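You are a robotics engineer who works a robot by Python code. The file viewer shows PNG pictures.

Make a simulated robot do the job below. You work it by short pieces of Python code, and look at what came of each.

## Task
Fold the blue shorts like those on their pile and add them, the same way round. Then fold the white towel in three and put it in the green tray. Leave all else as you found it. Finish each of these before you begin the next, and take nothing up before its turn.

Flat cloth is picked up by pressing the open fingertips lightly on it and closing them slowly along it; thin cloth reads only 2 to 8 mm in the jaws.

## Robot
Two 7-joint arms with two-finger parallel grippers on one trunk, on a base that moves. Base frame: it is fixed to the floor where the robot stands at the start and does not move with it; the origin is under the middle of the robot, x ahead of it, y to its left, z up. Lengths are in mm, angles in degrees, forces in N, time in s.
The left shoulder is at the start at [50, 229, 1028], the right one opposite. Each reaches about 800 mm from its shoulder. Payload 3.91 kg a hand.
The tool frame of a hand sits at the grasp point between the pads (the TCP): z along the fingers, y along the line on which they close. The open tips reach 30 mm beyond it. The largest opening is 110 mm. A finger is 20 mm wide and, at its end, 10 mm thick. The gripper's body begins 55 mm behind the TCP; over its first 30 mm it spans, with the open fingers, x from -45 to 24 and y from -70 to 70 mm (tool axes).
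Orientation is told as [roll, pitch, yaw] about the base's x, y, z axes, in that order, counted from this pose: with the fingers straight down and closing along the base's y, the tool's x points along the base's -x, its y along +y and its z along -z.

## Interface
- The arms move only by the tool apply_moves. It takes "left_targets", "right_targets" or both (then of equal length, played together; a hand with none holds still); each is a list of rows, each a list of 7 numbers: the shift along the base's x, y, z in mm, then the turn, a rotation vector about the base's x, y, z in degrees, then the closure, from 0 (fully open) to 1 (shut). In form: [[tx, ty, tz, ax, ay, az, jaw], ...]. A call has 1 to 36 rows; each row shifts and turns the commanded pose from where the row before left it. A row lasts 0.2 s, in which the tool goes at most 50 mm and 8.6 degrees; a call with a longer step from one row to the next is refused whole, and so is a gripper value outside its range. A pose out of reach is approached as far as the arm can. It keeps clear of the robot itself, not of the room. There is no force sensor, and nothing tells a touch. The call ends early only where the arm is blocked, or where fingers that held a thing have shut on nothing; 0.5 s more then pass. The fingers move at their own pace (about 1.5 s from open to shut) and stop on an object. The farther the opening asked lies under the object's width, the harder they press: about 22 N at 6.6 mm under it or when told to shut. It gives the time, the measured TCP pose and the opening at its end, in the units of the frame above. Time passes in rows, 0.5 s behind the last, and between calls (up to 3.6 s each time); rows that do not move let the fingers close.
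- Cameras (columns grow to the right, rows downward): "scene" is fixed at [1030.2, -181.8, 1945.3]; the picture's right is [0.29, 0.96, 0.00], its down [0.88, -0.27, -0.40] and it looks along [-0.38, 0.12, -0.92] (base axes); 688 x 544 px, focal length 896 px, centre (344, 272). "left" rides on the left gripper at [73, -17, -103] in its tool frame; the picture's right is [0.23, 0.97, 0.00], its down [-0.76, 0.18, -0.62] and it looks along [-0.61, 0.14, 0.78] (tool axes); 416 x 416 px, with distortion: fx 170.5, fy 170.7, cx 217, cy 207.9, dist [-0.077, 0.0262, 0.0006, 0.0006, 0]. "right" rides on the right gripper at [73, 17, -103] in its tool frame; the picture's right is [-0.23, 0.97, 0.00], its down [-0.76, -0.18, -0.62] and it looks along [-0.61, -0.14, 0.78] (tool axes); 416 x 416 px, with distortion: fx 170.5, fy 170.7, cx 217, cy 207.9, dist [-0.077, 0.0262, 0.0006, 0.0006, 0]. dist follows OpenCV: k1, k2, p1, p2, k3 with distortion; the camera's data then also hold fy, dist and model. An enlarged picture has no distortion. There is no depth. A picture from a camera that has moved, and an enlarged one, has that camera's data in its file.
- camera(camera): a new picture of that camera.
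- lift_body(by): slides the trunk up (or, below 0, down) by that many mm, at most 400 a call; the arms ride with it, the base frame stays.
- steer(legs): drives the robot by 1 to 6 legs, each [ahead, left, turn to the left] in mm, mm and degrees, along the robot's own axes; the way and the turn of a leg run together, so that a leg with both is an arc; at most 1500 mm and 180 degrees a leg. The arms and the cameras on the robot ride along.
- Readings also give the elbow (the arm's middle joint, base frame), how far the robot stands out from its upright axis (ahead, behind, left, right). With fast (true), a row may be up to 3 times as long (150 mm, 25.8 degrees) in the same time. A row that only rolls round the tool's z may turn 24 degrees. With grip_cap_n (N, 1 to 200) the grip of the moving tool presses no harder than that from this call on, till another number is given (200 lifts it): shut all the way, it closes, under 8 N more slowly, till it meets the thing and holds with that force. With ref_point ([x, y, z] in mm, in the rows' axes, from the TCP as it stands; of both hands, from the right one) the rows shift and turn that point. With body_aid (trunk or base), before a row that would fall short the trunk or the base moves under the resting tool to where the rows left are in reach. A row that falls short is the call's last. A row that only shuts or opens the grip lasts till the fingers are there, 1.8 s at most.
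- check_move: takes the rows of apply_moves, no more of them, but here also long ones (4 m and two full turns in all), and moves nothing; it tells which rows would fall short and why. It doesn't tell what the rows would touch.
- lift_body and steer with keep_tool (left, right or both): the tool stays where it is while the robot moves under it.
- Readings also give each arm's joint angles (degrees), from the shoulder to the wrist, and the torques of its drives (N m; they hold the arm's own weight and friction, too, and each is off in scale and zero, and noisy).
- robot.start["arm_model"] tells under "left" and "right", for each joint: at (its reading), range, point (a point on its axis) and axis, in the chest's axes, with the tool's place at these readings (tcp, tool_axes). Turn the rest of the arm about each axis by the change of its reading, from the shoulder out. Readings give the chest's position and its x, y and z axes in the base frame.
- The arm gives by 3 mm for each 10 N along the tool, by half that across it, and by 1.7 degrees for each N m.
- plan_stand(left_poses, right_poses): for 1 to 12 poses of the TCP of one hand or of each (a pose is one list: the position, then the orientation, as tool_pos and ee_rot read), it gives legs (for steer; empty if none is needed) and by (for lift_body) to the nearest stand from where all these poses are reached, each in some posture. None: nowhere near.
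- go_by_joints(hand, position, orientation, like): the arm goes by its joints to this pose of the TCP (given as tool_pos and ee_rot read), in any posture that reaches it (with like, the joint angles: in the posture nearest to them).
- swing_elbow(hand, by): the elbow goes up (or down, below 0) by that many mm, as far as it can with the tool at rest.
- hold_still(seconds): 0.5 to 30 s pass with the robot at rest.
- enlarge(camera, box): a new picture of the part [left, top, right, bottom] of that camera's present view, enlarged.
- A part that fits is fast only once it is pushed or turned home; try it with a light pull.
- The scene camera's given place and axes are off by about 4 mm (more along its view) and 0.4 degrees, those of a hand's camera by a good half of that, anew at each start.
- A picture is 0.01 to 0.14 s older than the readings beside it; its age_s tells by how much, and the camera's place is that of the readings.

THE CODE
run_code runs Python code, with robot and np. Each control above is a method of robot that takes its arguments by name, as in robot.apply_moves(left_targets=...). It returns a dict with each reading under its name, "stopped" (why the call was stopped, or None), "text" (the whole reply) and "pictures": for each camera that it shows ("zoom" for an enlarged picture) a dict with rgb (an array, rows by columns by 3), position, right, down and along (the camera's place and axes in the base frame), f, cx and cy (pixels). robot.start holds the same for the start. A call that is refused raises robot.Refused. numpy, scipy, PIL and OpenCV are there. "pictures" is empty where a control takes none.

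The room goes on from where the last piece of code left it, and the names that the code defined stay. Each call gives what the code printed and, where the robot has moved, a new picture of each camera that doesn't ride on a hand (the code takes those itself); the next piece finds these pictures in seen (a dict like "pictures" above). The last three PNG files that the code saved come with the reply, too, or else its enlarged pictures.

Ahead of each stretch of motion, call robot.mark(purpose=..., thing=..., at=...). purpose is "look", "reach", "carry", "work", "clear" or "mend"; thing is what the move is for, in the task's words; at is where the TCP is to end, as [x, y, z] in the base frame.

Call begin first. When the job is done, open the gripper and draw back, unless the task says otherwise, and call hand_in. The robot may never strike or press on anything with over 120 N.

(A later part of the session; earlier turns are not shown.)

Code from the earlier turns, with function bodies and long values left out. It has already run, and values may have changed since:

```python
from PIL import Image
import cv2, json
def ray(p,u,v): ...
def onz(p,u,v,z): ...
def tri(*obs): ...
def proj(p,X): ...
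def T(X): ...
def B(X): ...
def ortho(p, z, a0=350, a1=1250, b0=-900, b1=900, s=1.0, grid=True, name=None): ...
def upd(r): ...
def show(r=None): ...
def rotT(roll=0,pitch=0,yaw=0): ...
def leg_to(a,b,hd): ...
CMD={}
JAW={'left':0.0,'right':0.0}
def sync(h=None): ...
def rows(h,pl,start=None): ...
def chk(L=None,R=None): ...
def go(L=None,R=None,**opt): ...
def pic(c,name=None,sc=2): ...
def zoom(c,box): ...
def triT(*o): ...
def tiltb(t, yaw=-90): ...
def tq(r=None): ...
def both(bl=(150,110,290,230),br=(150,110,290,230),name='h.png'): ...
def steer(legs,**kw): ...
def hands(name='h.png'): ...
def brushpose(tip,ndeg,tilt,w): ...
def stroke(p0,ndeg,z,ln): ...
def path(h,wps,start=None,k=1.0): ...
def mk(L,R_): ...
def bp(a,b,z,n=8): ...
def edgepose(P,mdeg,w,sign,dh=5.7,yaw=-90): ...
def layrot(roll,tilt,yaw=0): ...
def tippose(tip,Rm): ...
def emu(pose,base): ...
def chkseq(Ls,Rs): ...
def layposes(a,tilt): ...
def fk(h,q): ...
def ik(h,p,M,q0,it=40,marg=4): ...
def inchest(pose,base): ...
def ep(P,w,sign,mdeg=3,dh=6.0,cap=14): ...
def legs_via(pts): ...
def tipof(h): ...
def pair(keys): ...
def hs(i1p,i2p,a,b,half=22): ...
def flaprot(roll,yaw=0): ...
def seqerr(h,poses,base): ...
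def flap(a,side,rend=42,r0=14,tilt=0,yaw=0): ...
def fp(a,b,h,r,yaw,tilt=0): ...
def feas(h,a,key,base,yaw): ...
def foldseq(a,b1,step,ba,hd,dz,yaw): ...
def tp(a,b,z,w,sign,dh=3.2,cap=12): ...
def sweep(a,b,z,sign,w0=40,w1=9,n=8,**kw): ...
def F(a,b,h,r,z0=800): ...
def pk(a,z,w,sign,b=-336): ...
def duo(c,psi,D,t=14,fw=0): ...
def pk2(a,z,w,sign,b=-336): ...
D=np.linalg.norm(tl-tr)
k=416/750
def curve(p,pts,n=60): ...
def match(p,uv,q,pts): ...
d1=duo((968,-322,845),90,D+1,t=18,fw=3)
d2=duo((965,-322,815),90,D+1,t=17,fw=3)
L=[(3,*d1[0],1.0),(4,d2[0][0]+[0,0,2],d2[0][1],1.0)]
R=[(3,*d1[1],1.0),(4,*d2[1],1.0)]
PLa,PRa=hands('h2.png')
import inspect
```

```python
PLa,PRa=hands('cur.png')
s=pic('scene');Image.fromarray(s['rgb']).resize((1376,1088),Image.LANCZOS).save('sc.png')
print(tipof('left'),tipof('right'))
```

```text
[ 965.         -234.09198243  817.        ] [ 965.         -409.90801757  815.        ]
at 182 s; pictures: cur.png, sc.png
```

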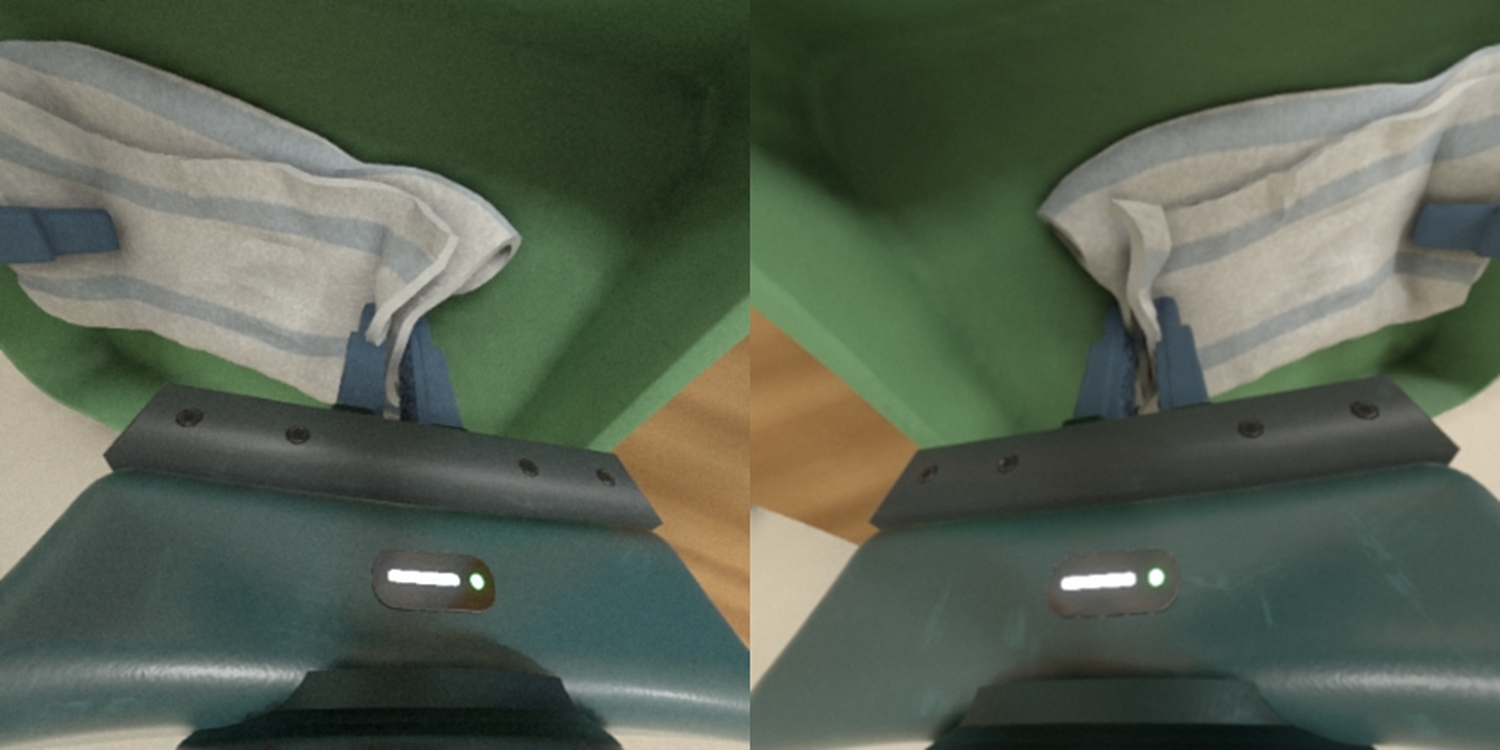

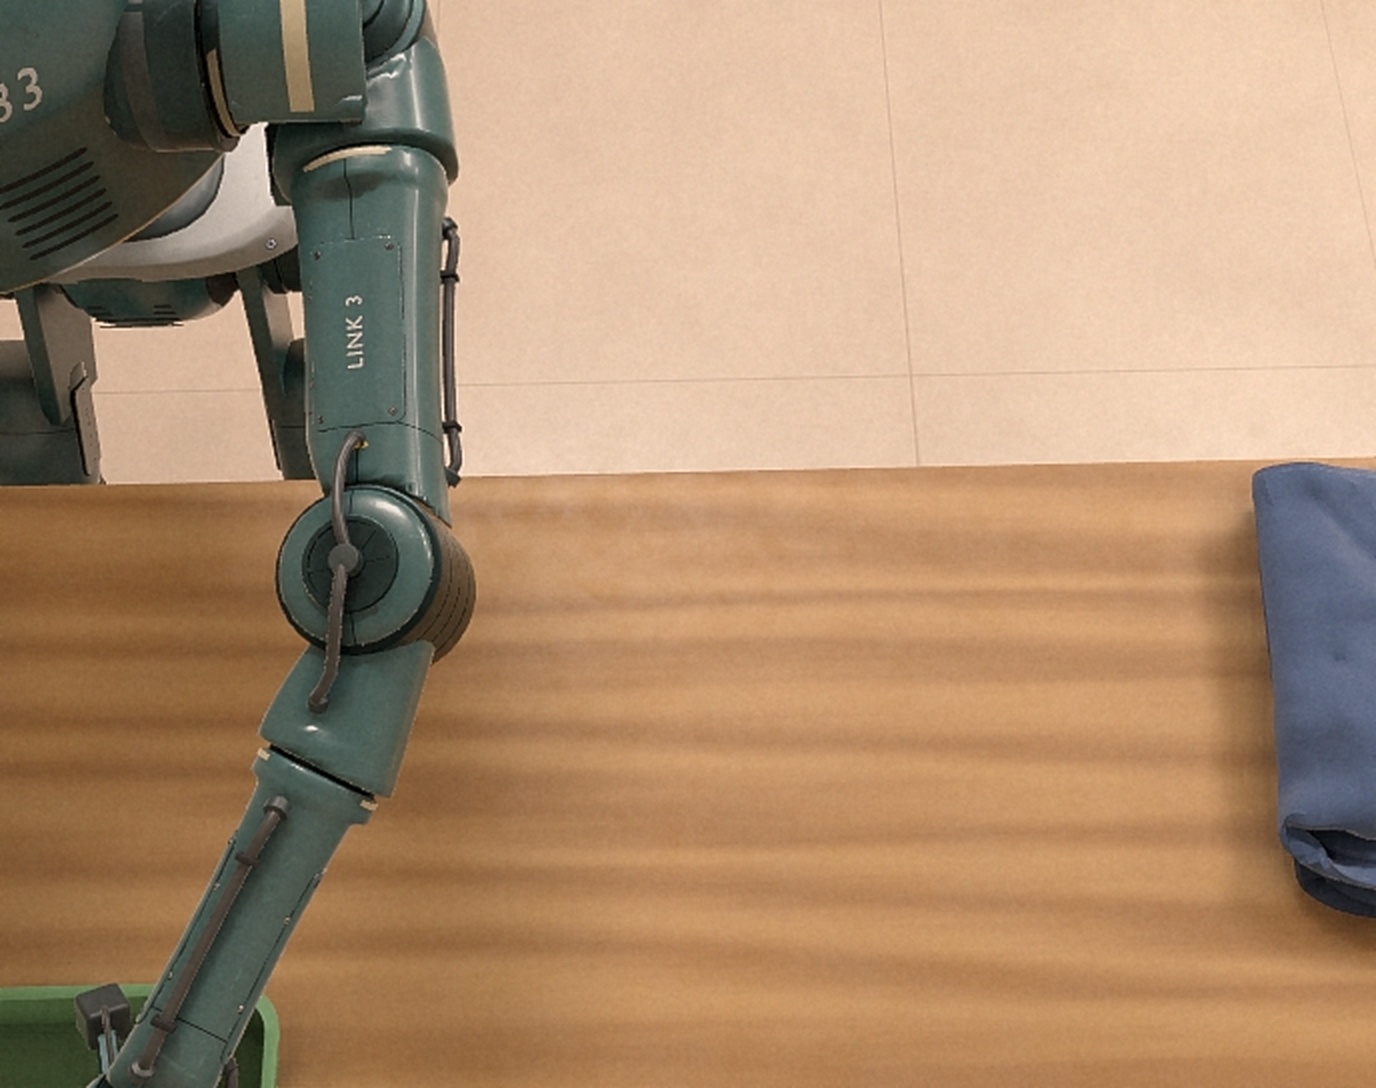

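```python
def pair(D,z,t,fw=3,a=965): return duo([a,-322,z],90,D,t,fw)
p1=pair(186,820,15);p2=pair(216,824,9);p3=pair(230,848,6);p4=pair(236,905,5,a=960);p5=pair(250,950,5,a=950)
j=lambda w:1-w/110
L=[(2,*p1[0],j(24)),(3,*p2[0],j(48)),(3,*p3[0],j(50)),(3,*p4[0],j(60)),(3,*p5[0],j(90))]
R=[(2,*p1[1],j(24)),(3,*p2[1],j(48)),(3,*p3[1],j(50)),(3,*p4[1],j(60)),(3,*p5[1],j(90))]
print(chk(L,R))
```

```text
left_targets 14 max step 21.3 2.0
right_targets 14 max step 21.3 2.0
every row is in reach
None
at 182 s; pictures: scene
```

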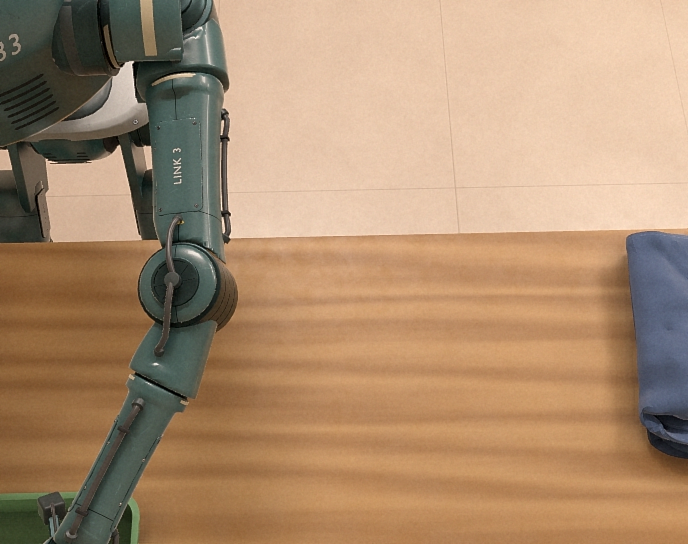

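```python
robot.mark(purpose='clear',thing='white towel',at=B(p5[0][0]).round().tolist())
r=go(L,R)
PLa,PRa=hands('cur.png')
```

```text
t 185.0 stopped: None
left T [ 948.  -193.3  980.2] rpyT [-4.7 -2.8 -0.1] w 90.3 q [99.1, 12.5, -104.2, 49.8, 106.9, -81.5, 35.0] elb [ 683.  -20. 1182.]
right T [ 948.5 -449.6  979.7] rpyT [ 4.9 -3.2  0.2] w 89.6 q [96.8, 20.6, -98.3, 54.7, -79.0, 83.5, -146.6] elb [ 678. -617. 1171.]
base T [ 329.6 -297.7] hd 0.4 chest [ 331. -299. 1139.] out [660.0, 300.0, 350.0, 380.0]
at 185 s; pictures: scene, cur.png
```

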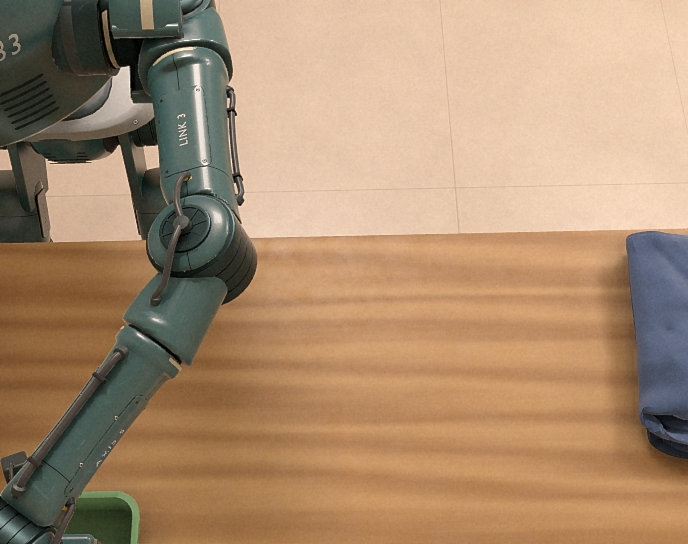

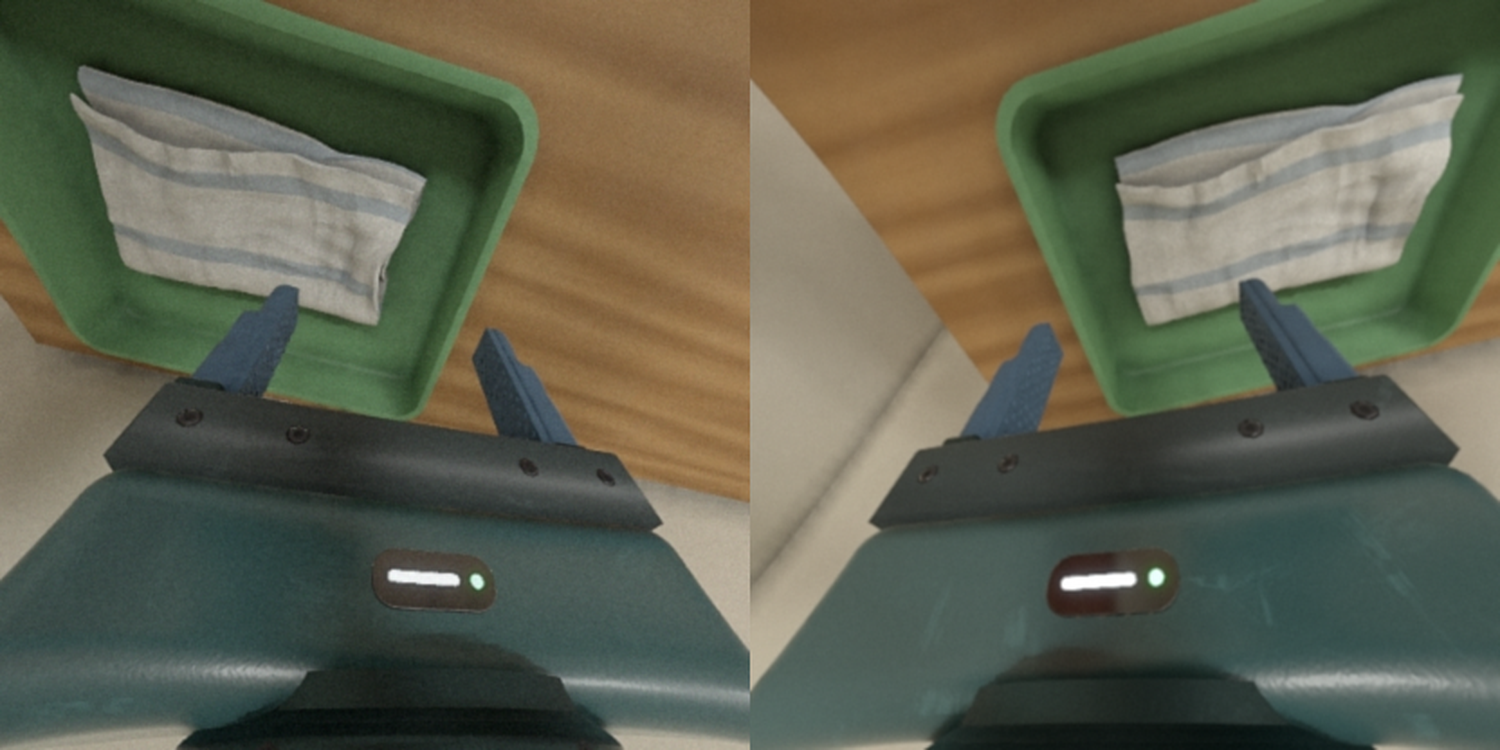

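```python
zl=zoom('left',(30,10,260,240));zr=zoom('right',(180,10,410,240))
a=ortho(zl,812,820,1140,-520,-120,0.5);b=ortho(zr,812,820,1140,-520,-120,0.5)
Image.fromarray(np.hstack([a,b])).save('o.png')
Image.fromarray(np.hstack([zl['rgb'],zr['rgb']])).resize((1600,800),Image.LANCZOS).save('z.png')
```

```text
at 185 s; pictures: o.png, z.png
```

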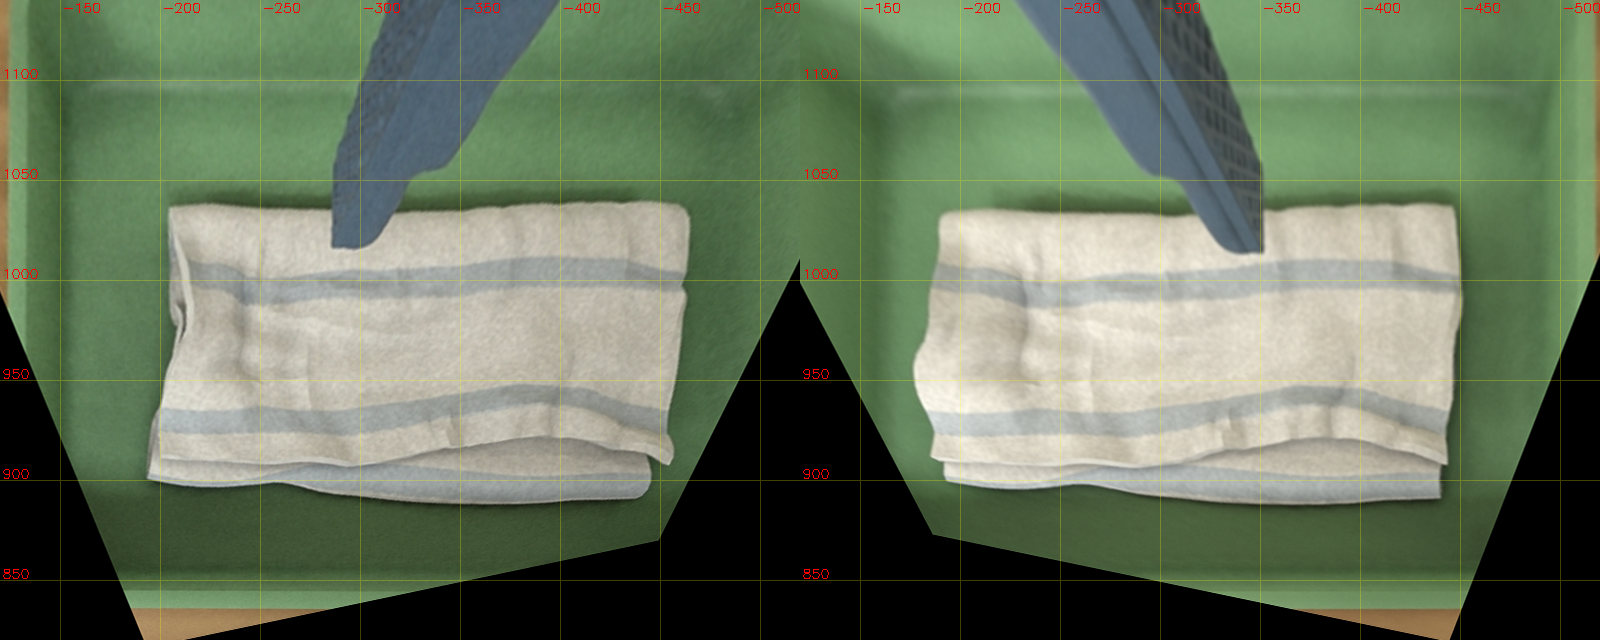

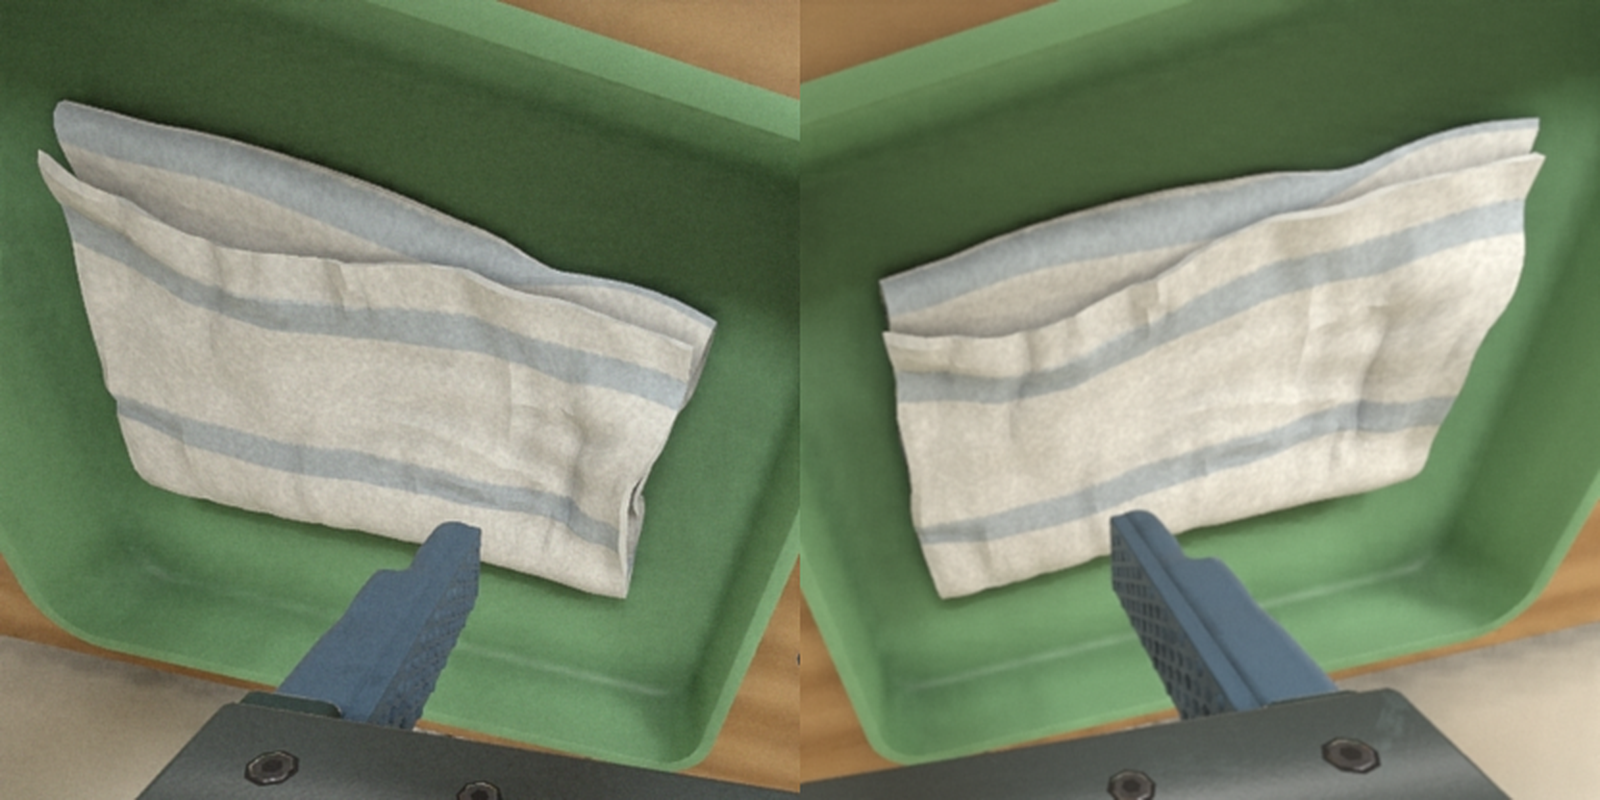

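```python
import matplotlib
```

```text
Traceback (most recent call last):
  File "code97", line 1, in <module>
    import matplotlib
ModuleNotFoundError: No module named 'matplotlib'
at 185 s; pictures: none, as the robot has not moved
```

```python
def hmap(pa,pb,a0,a1,b0,b1,zs,s=1.0,win=21):
    sc=[]
    for z in zs:
        A=ortho(pa,z,a0,a1,b0,b1,s,grid=False).astype(np.float32).mean(2)
        Bq=ortho(pb,z,a0,a1,b0,b1,s,grid=False).astype(np.float32).mean(2)
        A=cv2.GaussianBlur(A,(0,0),1.0);Bq=cv2.GaussianBlur(Bq,(0,0),1.0)
        A=A-cv2.GaussianBlur(A,(0,0),6);Bq=Bq-cv2.GaussianBlur(Bq,(0,0),6)
        f=lambda x:cv2.GaussianBlur(x,(0,0),win/3)
        sc.append(f(A*Bq)/np.sqrt(f(A*A)*f(Bq*Bq)+1e-3))
    sc=np.array(sc);return np.array(zs)[sc.argmax(0)],sc.max(0)
Z,C=hmap(zl,zr,870,1060,-480,-170,np.arange(800,850,1.0))
np.set_printoptions(linewidth=220)
bs=list(range(-190,-461,-15))
print('    ',' '.join('%5d'%b for b in bs))
for a_ in range(1035,885,-12):
    print(a_,' '.join(('%5d'%Z[1060-a_,-170-b] if C[1060-a_,-170-b]>0.6 else '    .') for b in bs))
ims=[np.hstack([ortho(p,z,870,1060,-300,-150,0.4) for p in (zl,zr)]) for z in (824,836)]
Image.fromarray(np.hstack(ims)).save('o.png')
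```

```text
-190  -205  -220  -235  -250  -265  -280  -295  -310  -325  -340  -355  -370  -385  -400  -415  -430  -445  -460
1035     .     .   826   835   841   838     .     .   839     .     .   804   804   800   801   826   829   829   829
1023   827   827   815   836   848   848     .     .   849   848     .     .   813   823   820   829   829   829   829
1011   828   828   829   828   849   804   800   800   849   849     .     .   809   831   830   830   829   829   829
999   830   830     .   845   849   822   815   811   811   806   808   807   803   830   829   830   828   827   827
987   832   833     .   824   823   821   824   827   827   827   822   822   824   824   825   828   826   825   825
975   834     .     .   823   823   821   823   837   826   826   822   822   822   823   823   825   825   825   825
963   838   839   840   823   823   820   820   836   818   817   817   818   821   823   823   825   826   826   825
951   839   840   839   824   824   820   820   818   818   817   816   817   820   823   822   823   824   825   824
939     .     .   836   828   823   821   821   818   818   819   821   821   824   824   823   823   823   823   822
927     .     .   827   827   824   822   822   820   819   821   823   822   825   824   824   825   823   823   849
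915     .     .   826   829   824   825   824   822   818   819   823   820   824   824   823   824   826   825     .
903   814   815   821   800   805   812   810   811   813   816   818   815   815   814   808   820   818   839     .
891   814   816   821   800   803   812   810   811   810   811   813   814   814   808   806   808   816   816     .
at 185 s; pictures: o.png
```

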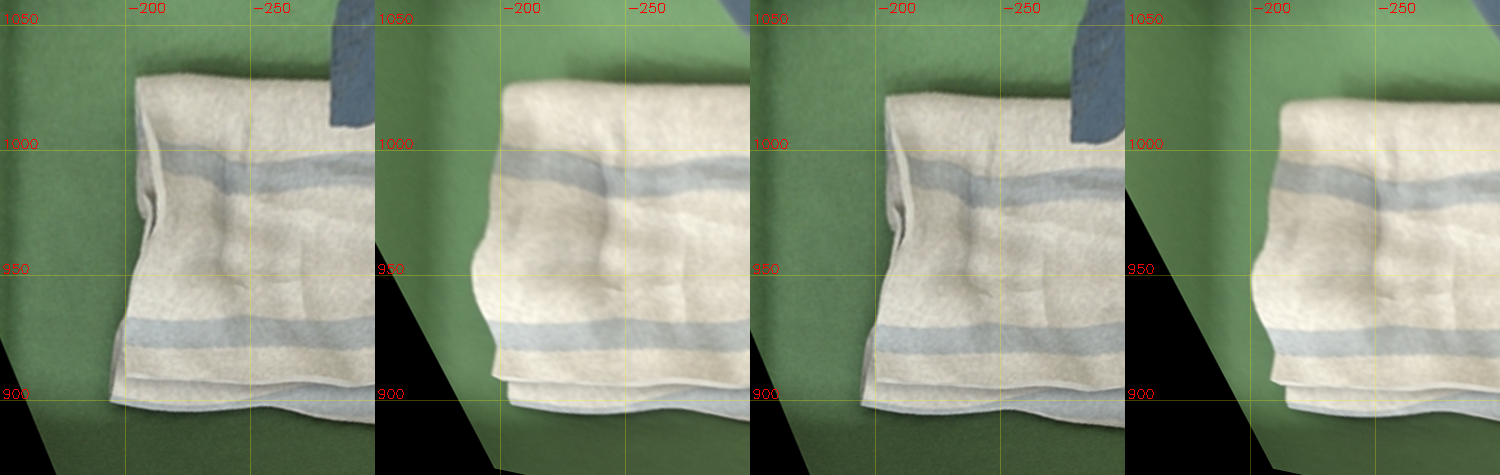

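```python
a_,b_=both((185,90,255,185),(345,35,416,150),'z.png') if False else (zoom('left',(170,90,265,185)),zoom('right',(310,30,415,135)))
Image.fromarray(np.hstack([a_['rgb'],b_['rgb']])).resize((1600,800),Image.LANCZOS).save('z.png')
print(T(a_['position']),T(b_['position']))
```

```text
[ 869.68238576 -202.19663179 1079.2       ] [ 869.92387674 -441.46644117 1079.9       ]
at 185 s; pictures: z.png
```

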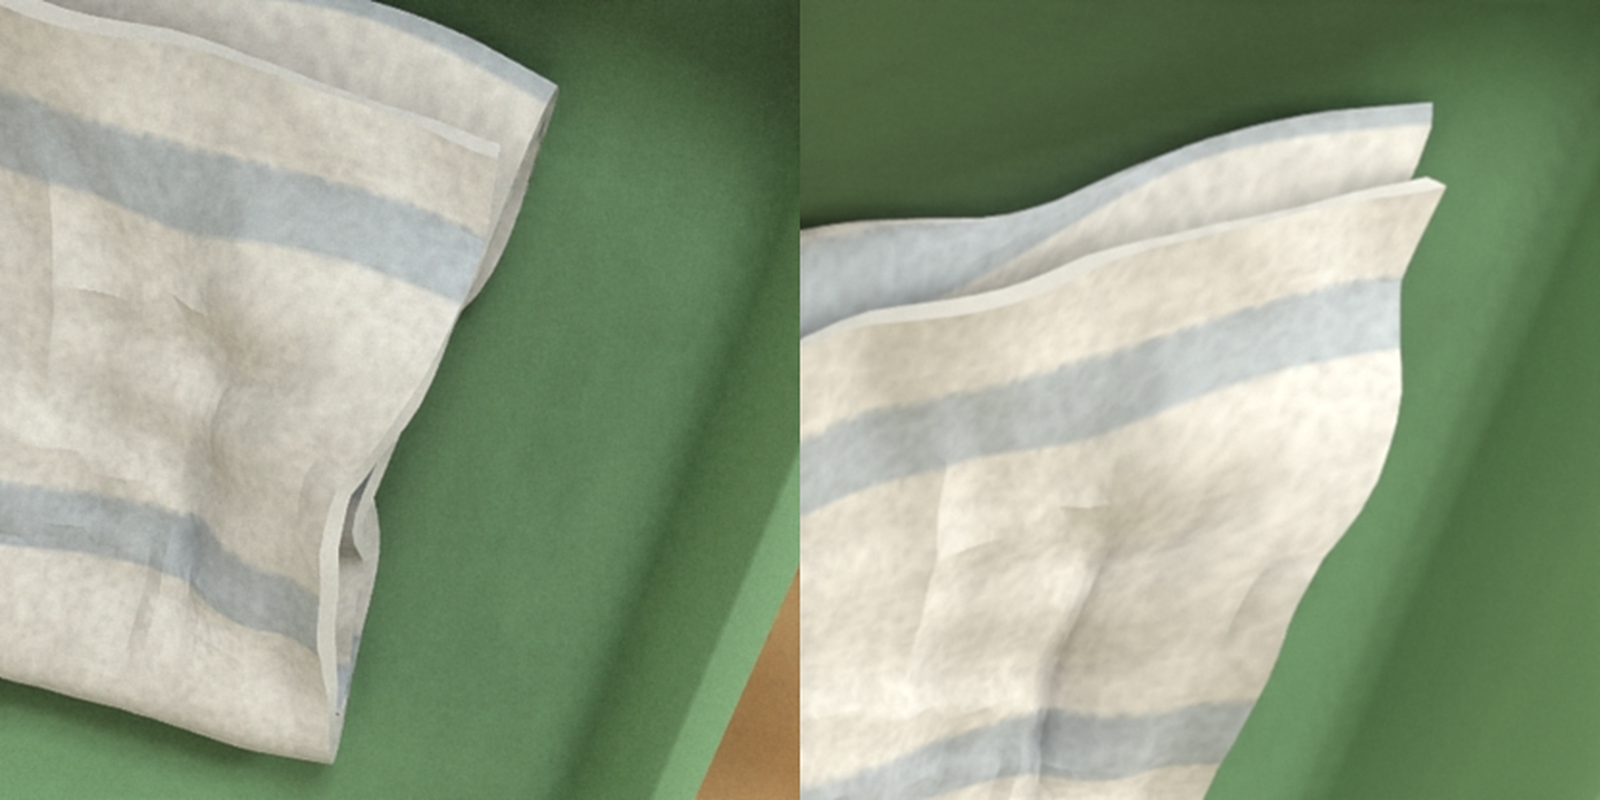

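```python
Rm=rotT(-3,-3,0)
q1=tippose([956,-218,862],Rm);q2=tippose([958,-219,818],Rm);q3=tippose([957,-216,850],Rm)
L=[(6,*q1,j(14)),(3,*q2,j(14)),(2,*q2,j(14)),(2,*q3,j(14)),(4,*p5[0],j(60))]
chk(L,None)
robot.mark(purpose='work',thing='white towel',at=B(q2[0]).round().tolist())
r=go(L[:3],None)
robot.mark(purpose='clear',thing='white towel',at=B(p5[0][0]).round().tolist())
r=go([(2,*q3,j(14)),(4,*p5[0],j(90))],None)
zl=zoom('left',(30,10,260,240));zr=zoom('right',(180,10,410,240))
Image.fromarray(np.hstack([zl['rgb'],zr['rgb']])).resize((1600,800),Image.LANCZOS).save('z.png')
Z,C=hmap(zl,zr,870,1060,-480,-170,np.arange(800,850,1.0))
print('    ',' '.join('%5d'%b for b in bs))
for a_ in range(1035,885,-12):
    print(a_,' '.join(('%5d'%Z[1060-a_,-170-b] if C[1060-a_,-170-b]>0.6 else '    .') for b in bs))
a=ortho(zl,824,820,1140,-520,-120,0.5);b=ortho(zr,824,820,1140,-520,-120,0.5)
Image.fromarray(np.hstack([a,b])).save('o.png')
```

```text
left_targets 17 max step 29.9 0.5
every row is in reach
t 187.6 stopped: None
left T [ 955.9 -216.6  848.2] rpyT [-2.8 -3.  -0.2] w 13.6 q [85.8, 3.3, -108.8, 36.6, 103.8, -71.4, 31.6] elb [ 689.  -69. 1109.]
right T [ 948.3 -449.6  979.9] rpyT [ 4.9 -3.1  0.2] w 89.6 q [96.9, 20.6, -98.2, 54.6, -79.0, 83.7, -146.7] elb [ 678. -617. 1171.]
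base T [ 329.6 -297.7] hd 0.4 chest [ 330. -299. 1138.] out [670.0, 300.0, 300.0, 380.0]
t 189.3 stopped: None
left T [ 948.4 -193.   980.7] rpyT [-4.9 -2.8 -0.1] w 89.9 q [99.1, 12.6, -104.0, 49.7, 106.9, -81.6, 34.9] elb [ 683.  -20. 1182.]
right T [ 948.5 -449.6  979.6] rpyT [ 4.9 -3.1  0.2] w 89.6 q [96.9, 20.6, -98.2, 54.6, -79.0, 83.7, -146.7] elb [ 678. -617. 1171.]
base T [ 329.6 -297.7] hd 0.4 chest [ 331. -299. 1138.] out [660.0, 300.0, 350.0, 380.0]
      -190  -205  -220  -235  -250  -265  -280  -295  -310  -325  -340  -355  -370  -385  -400  -415  -430  -445  -460
1035     .   828   830   841   839   841   800     .   840     .     .   806   804   826   800   825   829   829   829
1023   828   828   828   844   848   848     .     .   849   849     .     .   813   826   824   828   829   829   829
1011   827   828   827   827   849   824   800   800   849   849     .     .   804   830   830   830   829   828   828
999   823   824   825   824   849   820   811   808   806   849   807     .   802   829   829   829   827   826   826
987   821   821   822   821   821   820   821   825   826   826   821   822   823   824   825   827   826   825   825
975   821   821   823   820   820   820   821   824   824   824   821   823   822   823   823   825   825   825   825
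963   823   823   824   822   821   820   820   820   819   819   817   819   822   823   823   825   826   826   825
951   825   824   824   822   821   820   820   819   818   817   817   818   821   823   823   824   824   825   824
939   825   825   825   823   822   821   821   818   818   819   821   821   824   824   823   824   823   823   822
927   823   824   825   824   823   822   822   820   819   821   823   822   825   825   825   825   823   823     .
915     .     .   827   827   825   825   824   822   817   820   823   820   824   824   824   825   826   825     .
903   816   816   800   800   804   813   813   810   812   816   819   815   815   815   807   821   818   840     .
891   816   817   800   800   804   812   811   812   813   812   818   815   813   800   806   807   816   816     .
at 189 s; pictures: scene, z.png, o.png
```

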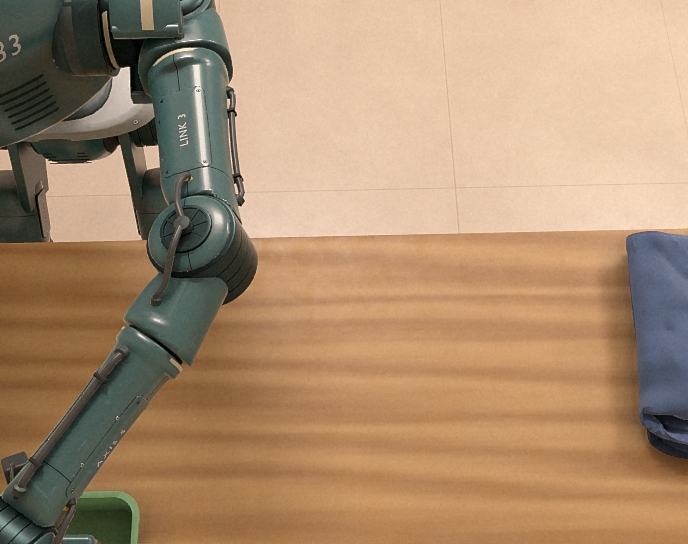

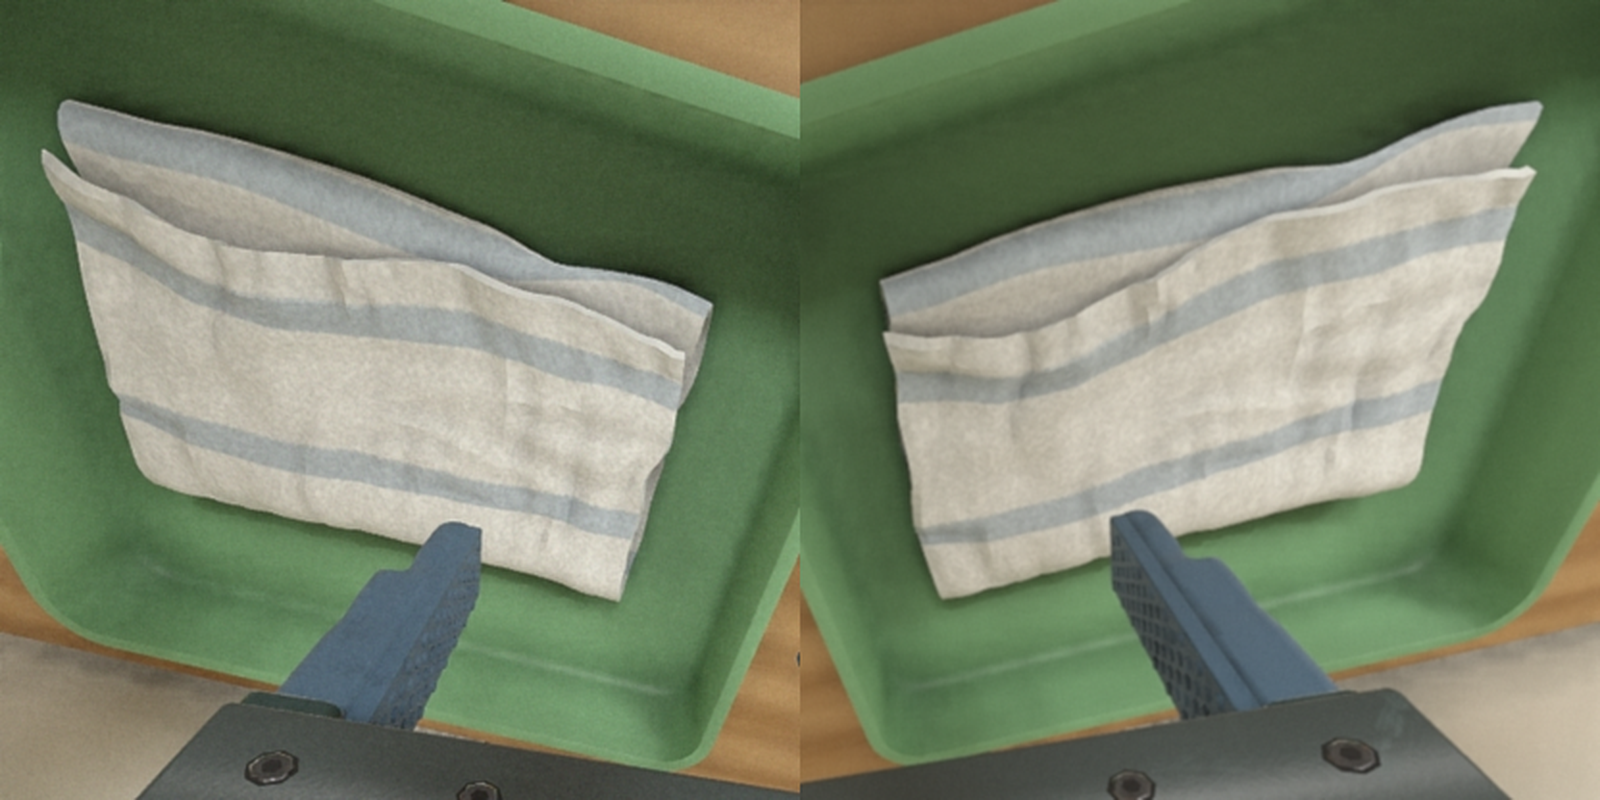

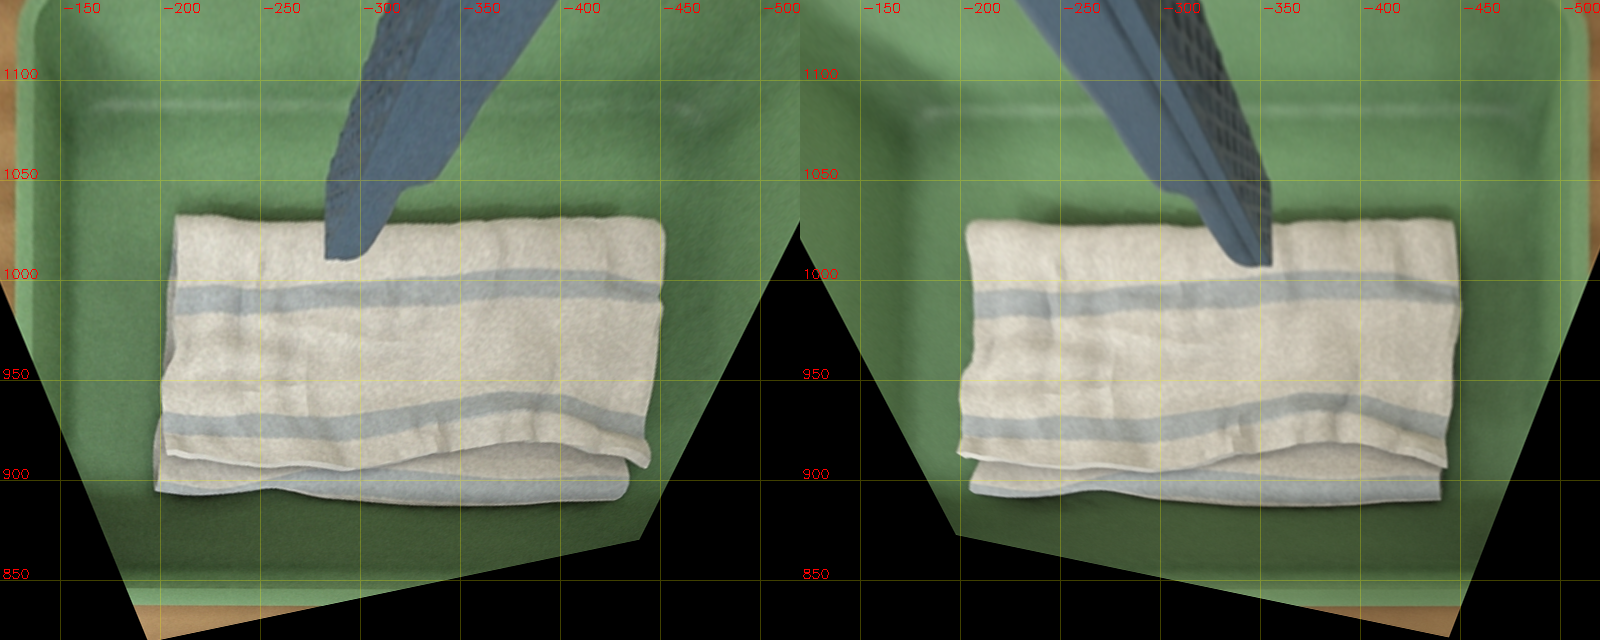

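```python
L=[(6,np.array([800.,-130,1010]),(-3,-8,0),0.0)];R=[(6,np.array([800.,-500,1010]),(3,-8,0),0.0)]
chk(L,R)
```

```text
left_targets 6 max step 33.1 0.9
right_targets 6 max step 32.1 0.9
every row is in reach
at 189 s; pictures: scene
```

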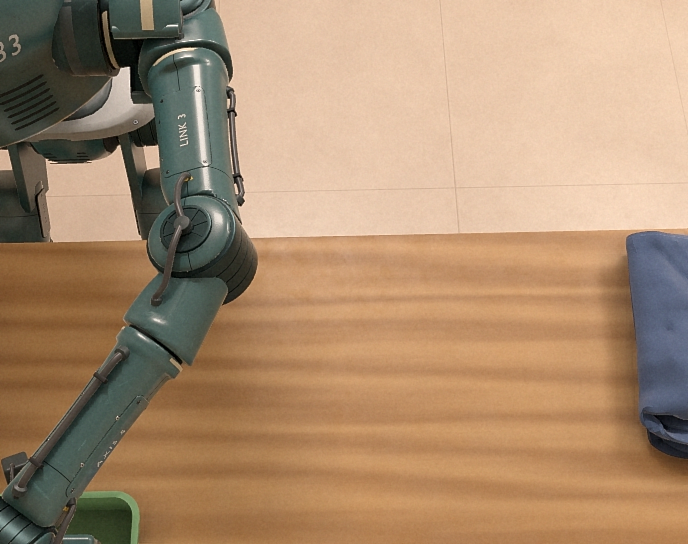

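```python
robot.mark(purpose='clear',thing='white towel',at=B([800.,-130,1010]).round().tolist())
r=go(L,R)
PLa,PRa=hands('cur.png')
s0=robot.start['pictures']['scene']['rgb'];s1=pic('scene')['rgb']
Image.fromarray(np.hstack([s0,s1])).save('cmp.png')
```

```text
t 191.1 stopped: None
left T [ 799.  -128.9 1010.3] rpyT [-3.1 -7.9 -0. ] w 109.9 q [112.7, 42.7, -107.8, 105.6, 100.1, -77.1, 59.8] elb [ 603.  128. 1225.]
right T [ 800.2 -499.6 1010.1] rpyT [ 2.8 -8.2  0.2] w 109.5 q [106.6, 49.4, -100.1, 106.7, -84.2, 82.6, -123.4] elb [ 592. -749. 1197.]
base T [ 329.6 -297.7] hd 0.4 chest [ 331. -299. 1138.] out [510.0, 300.0, 490.0, 520.0]
at 191 s; pictures: scene, cur.png, cmp.png
```

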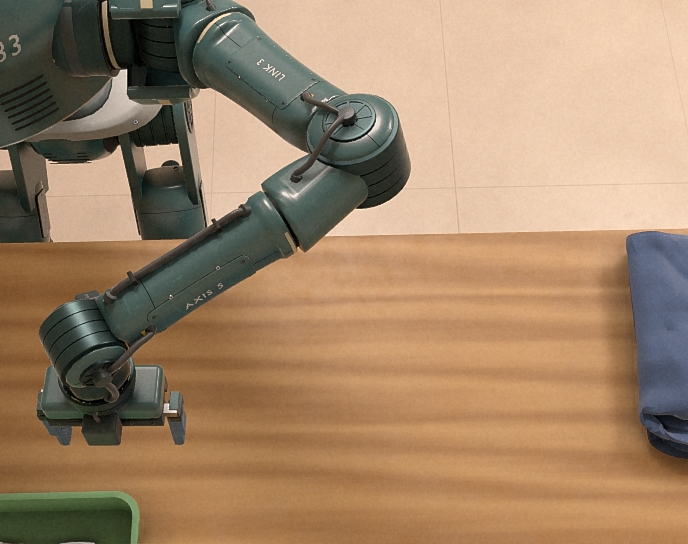

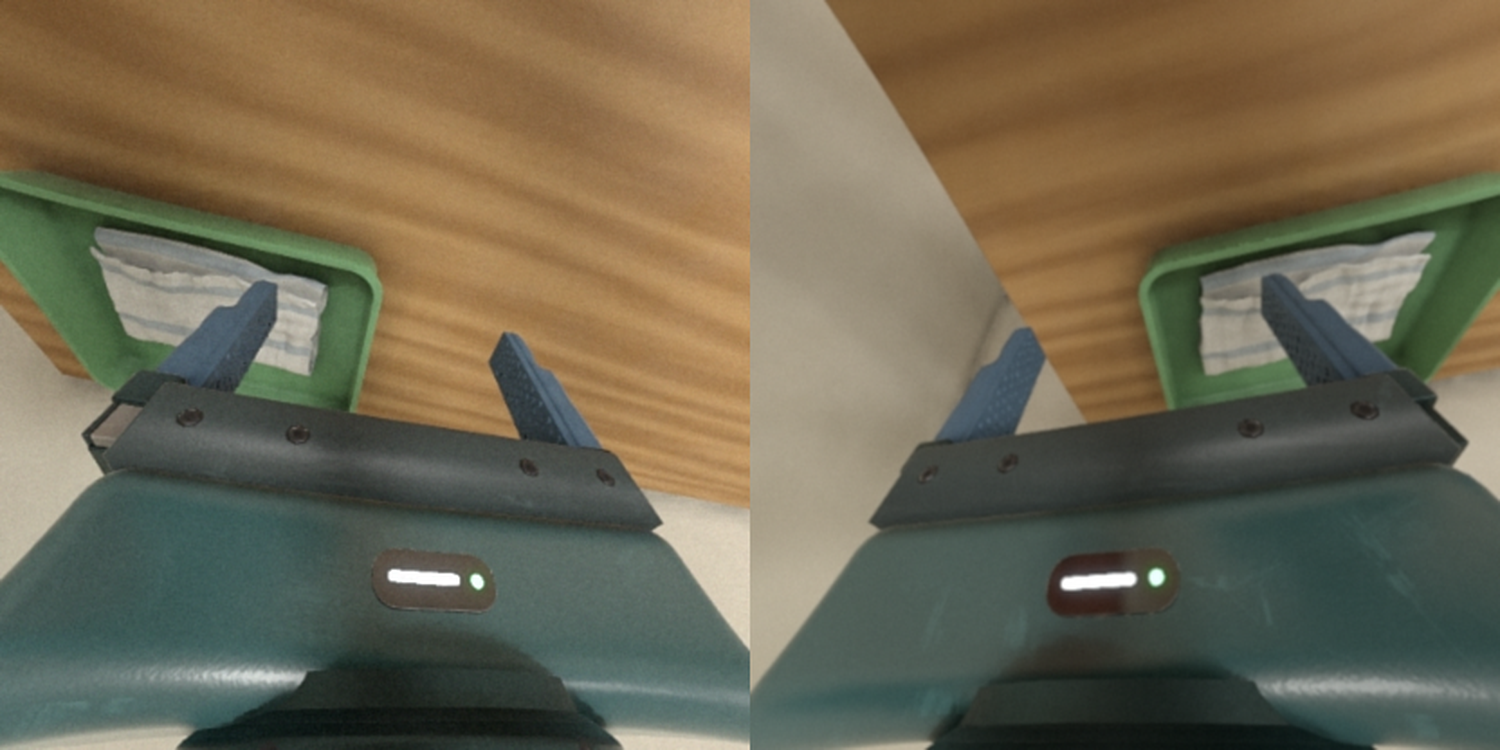

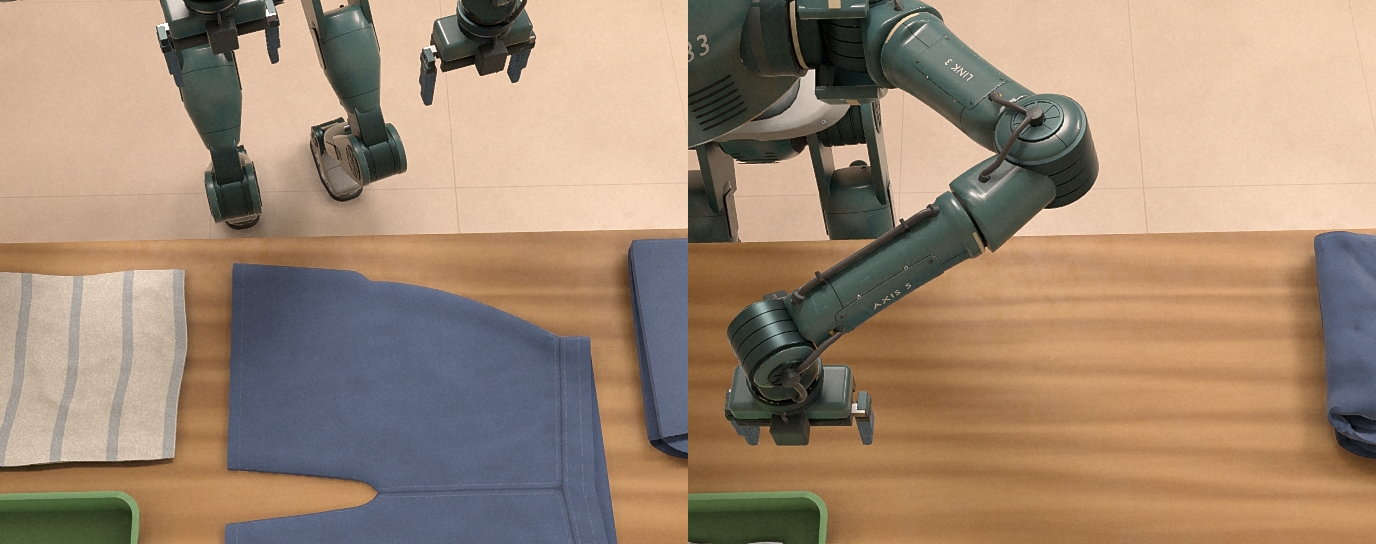

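Request:
hand_in()

```text
Handed in.
```

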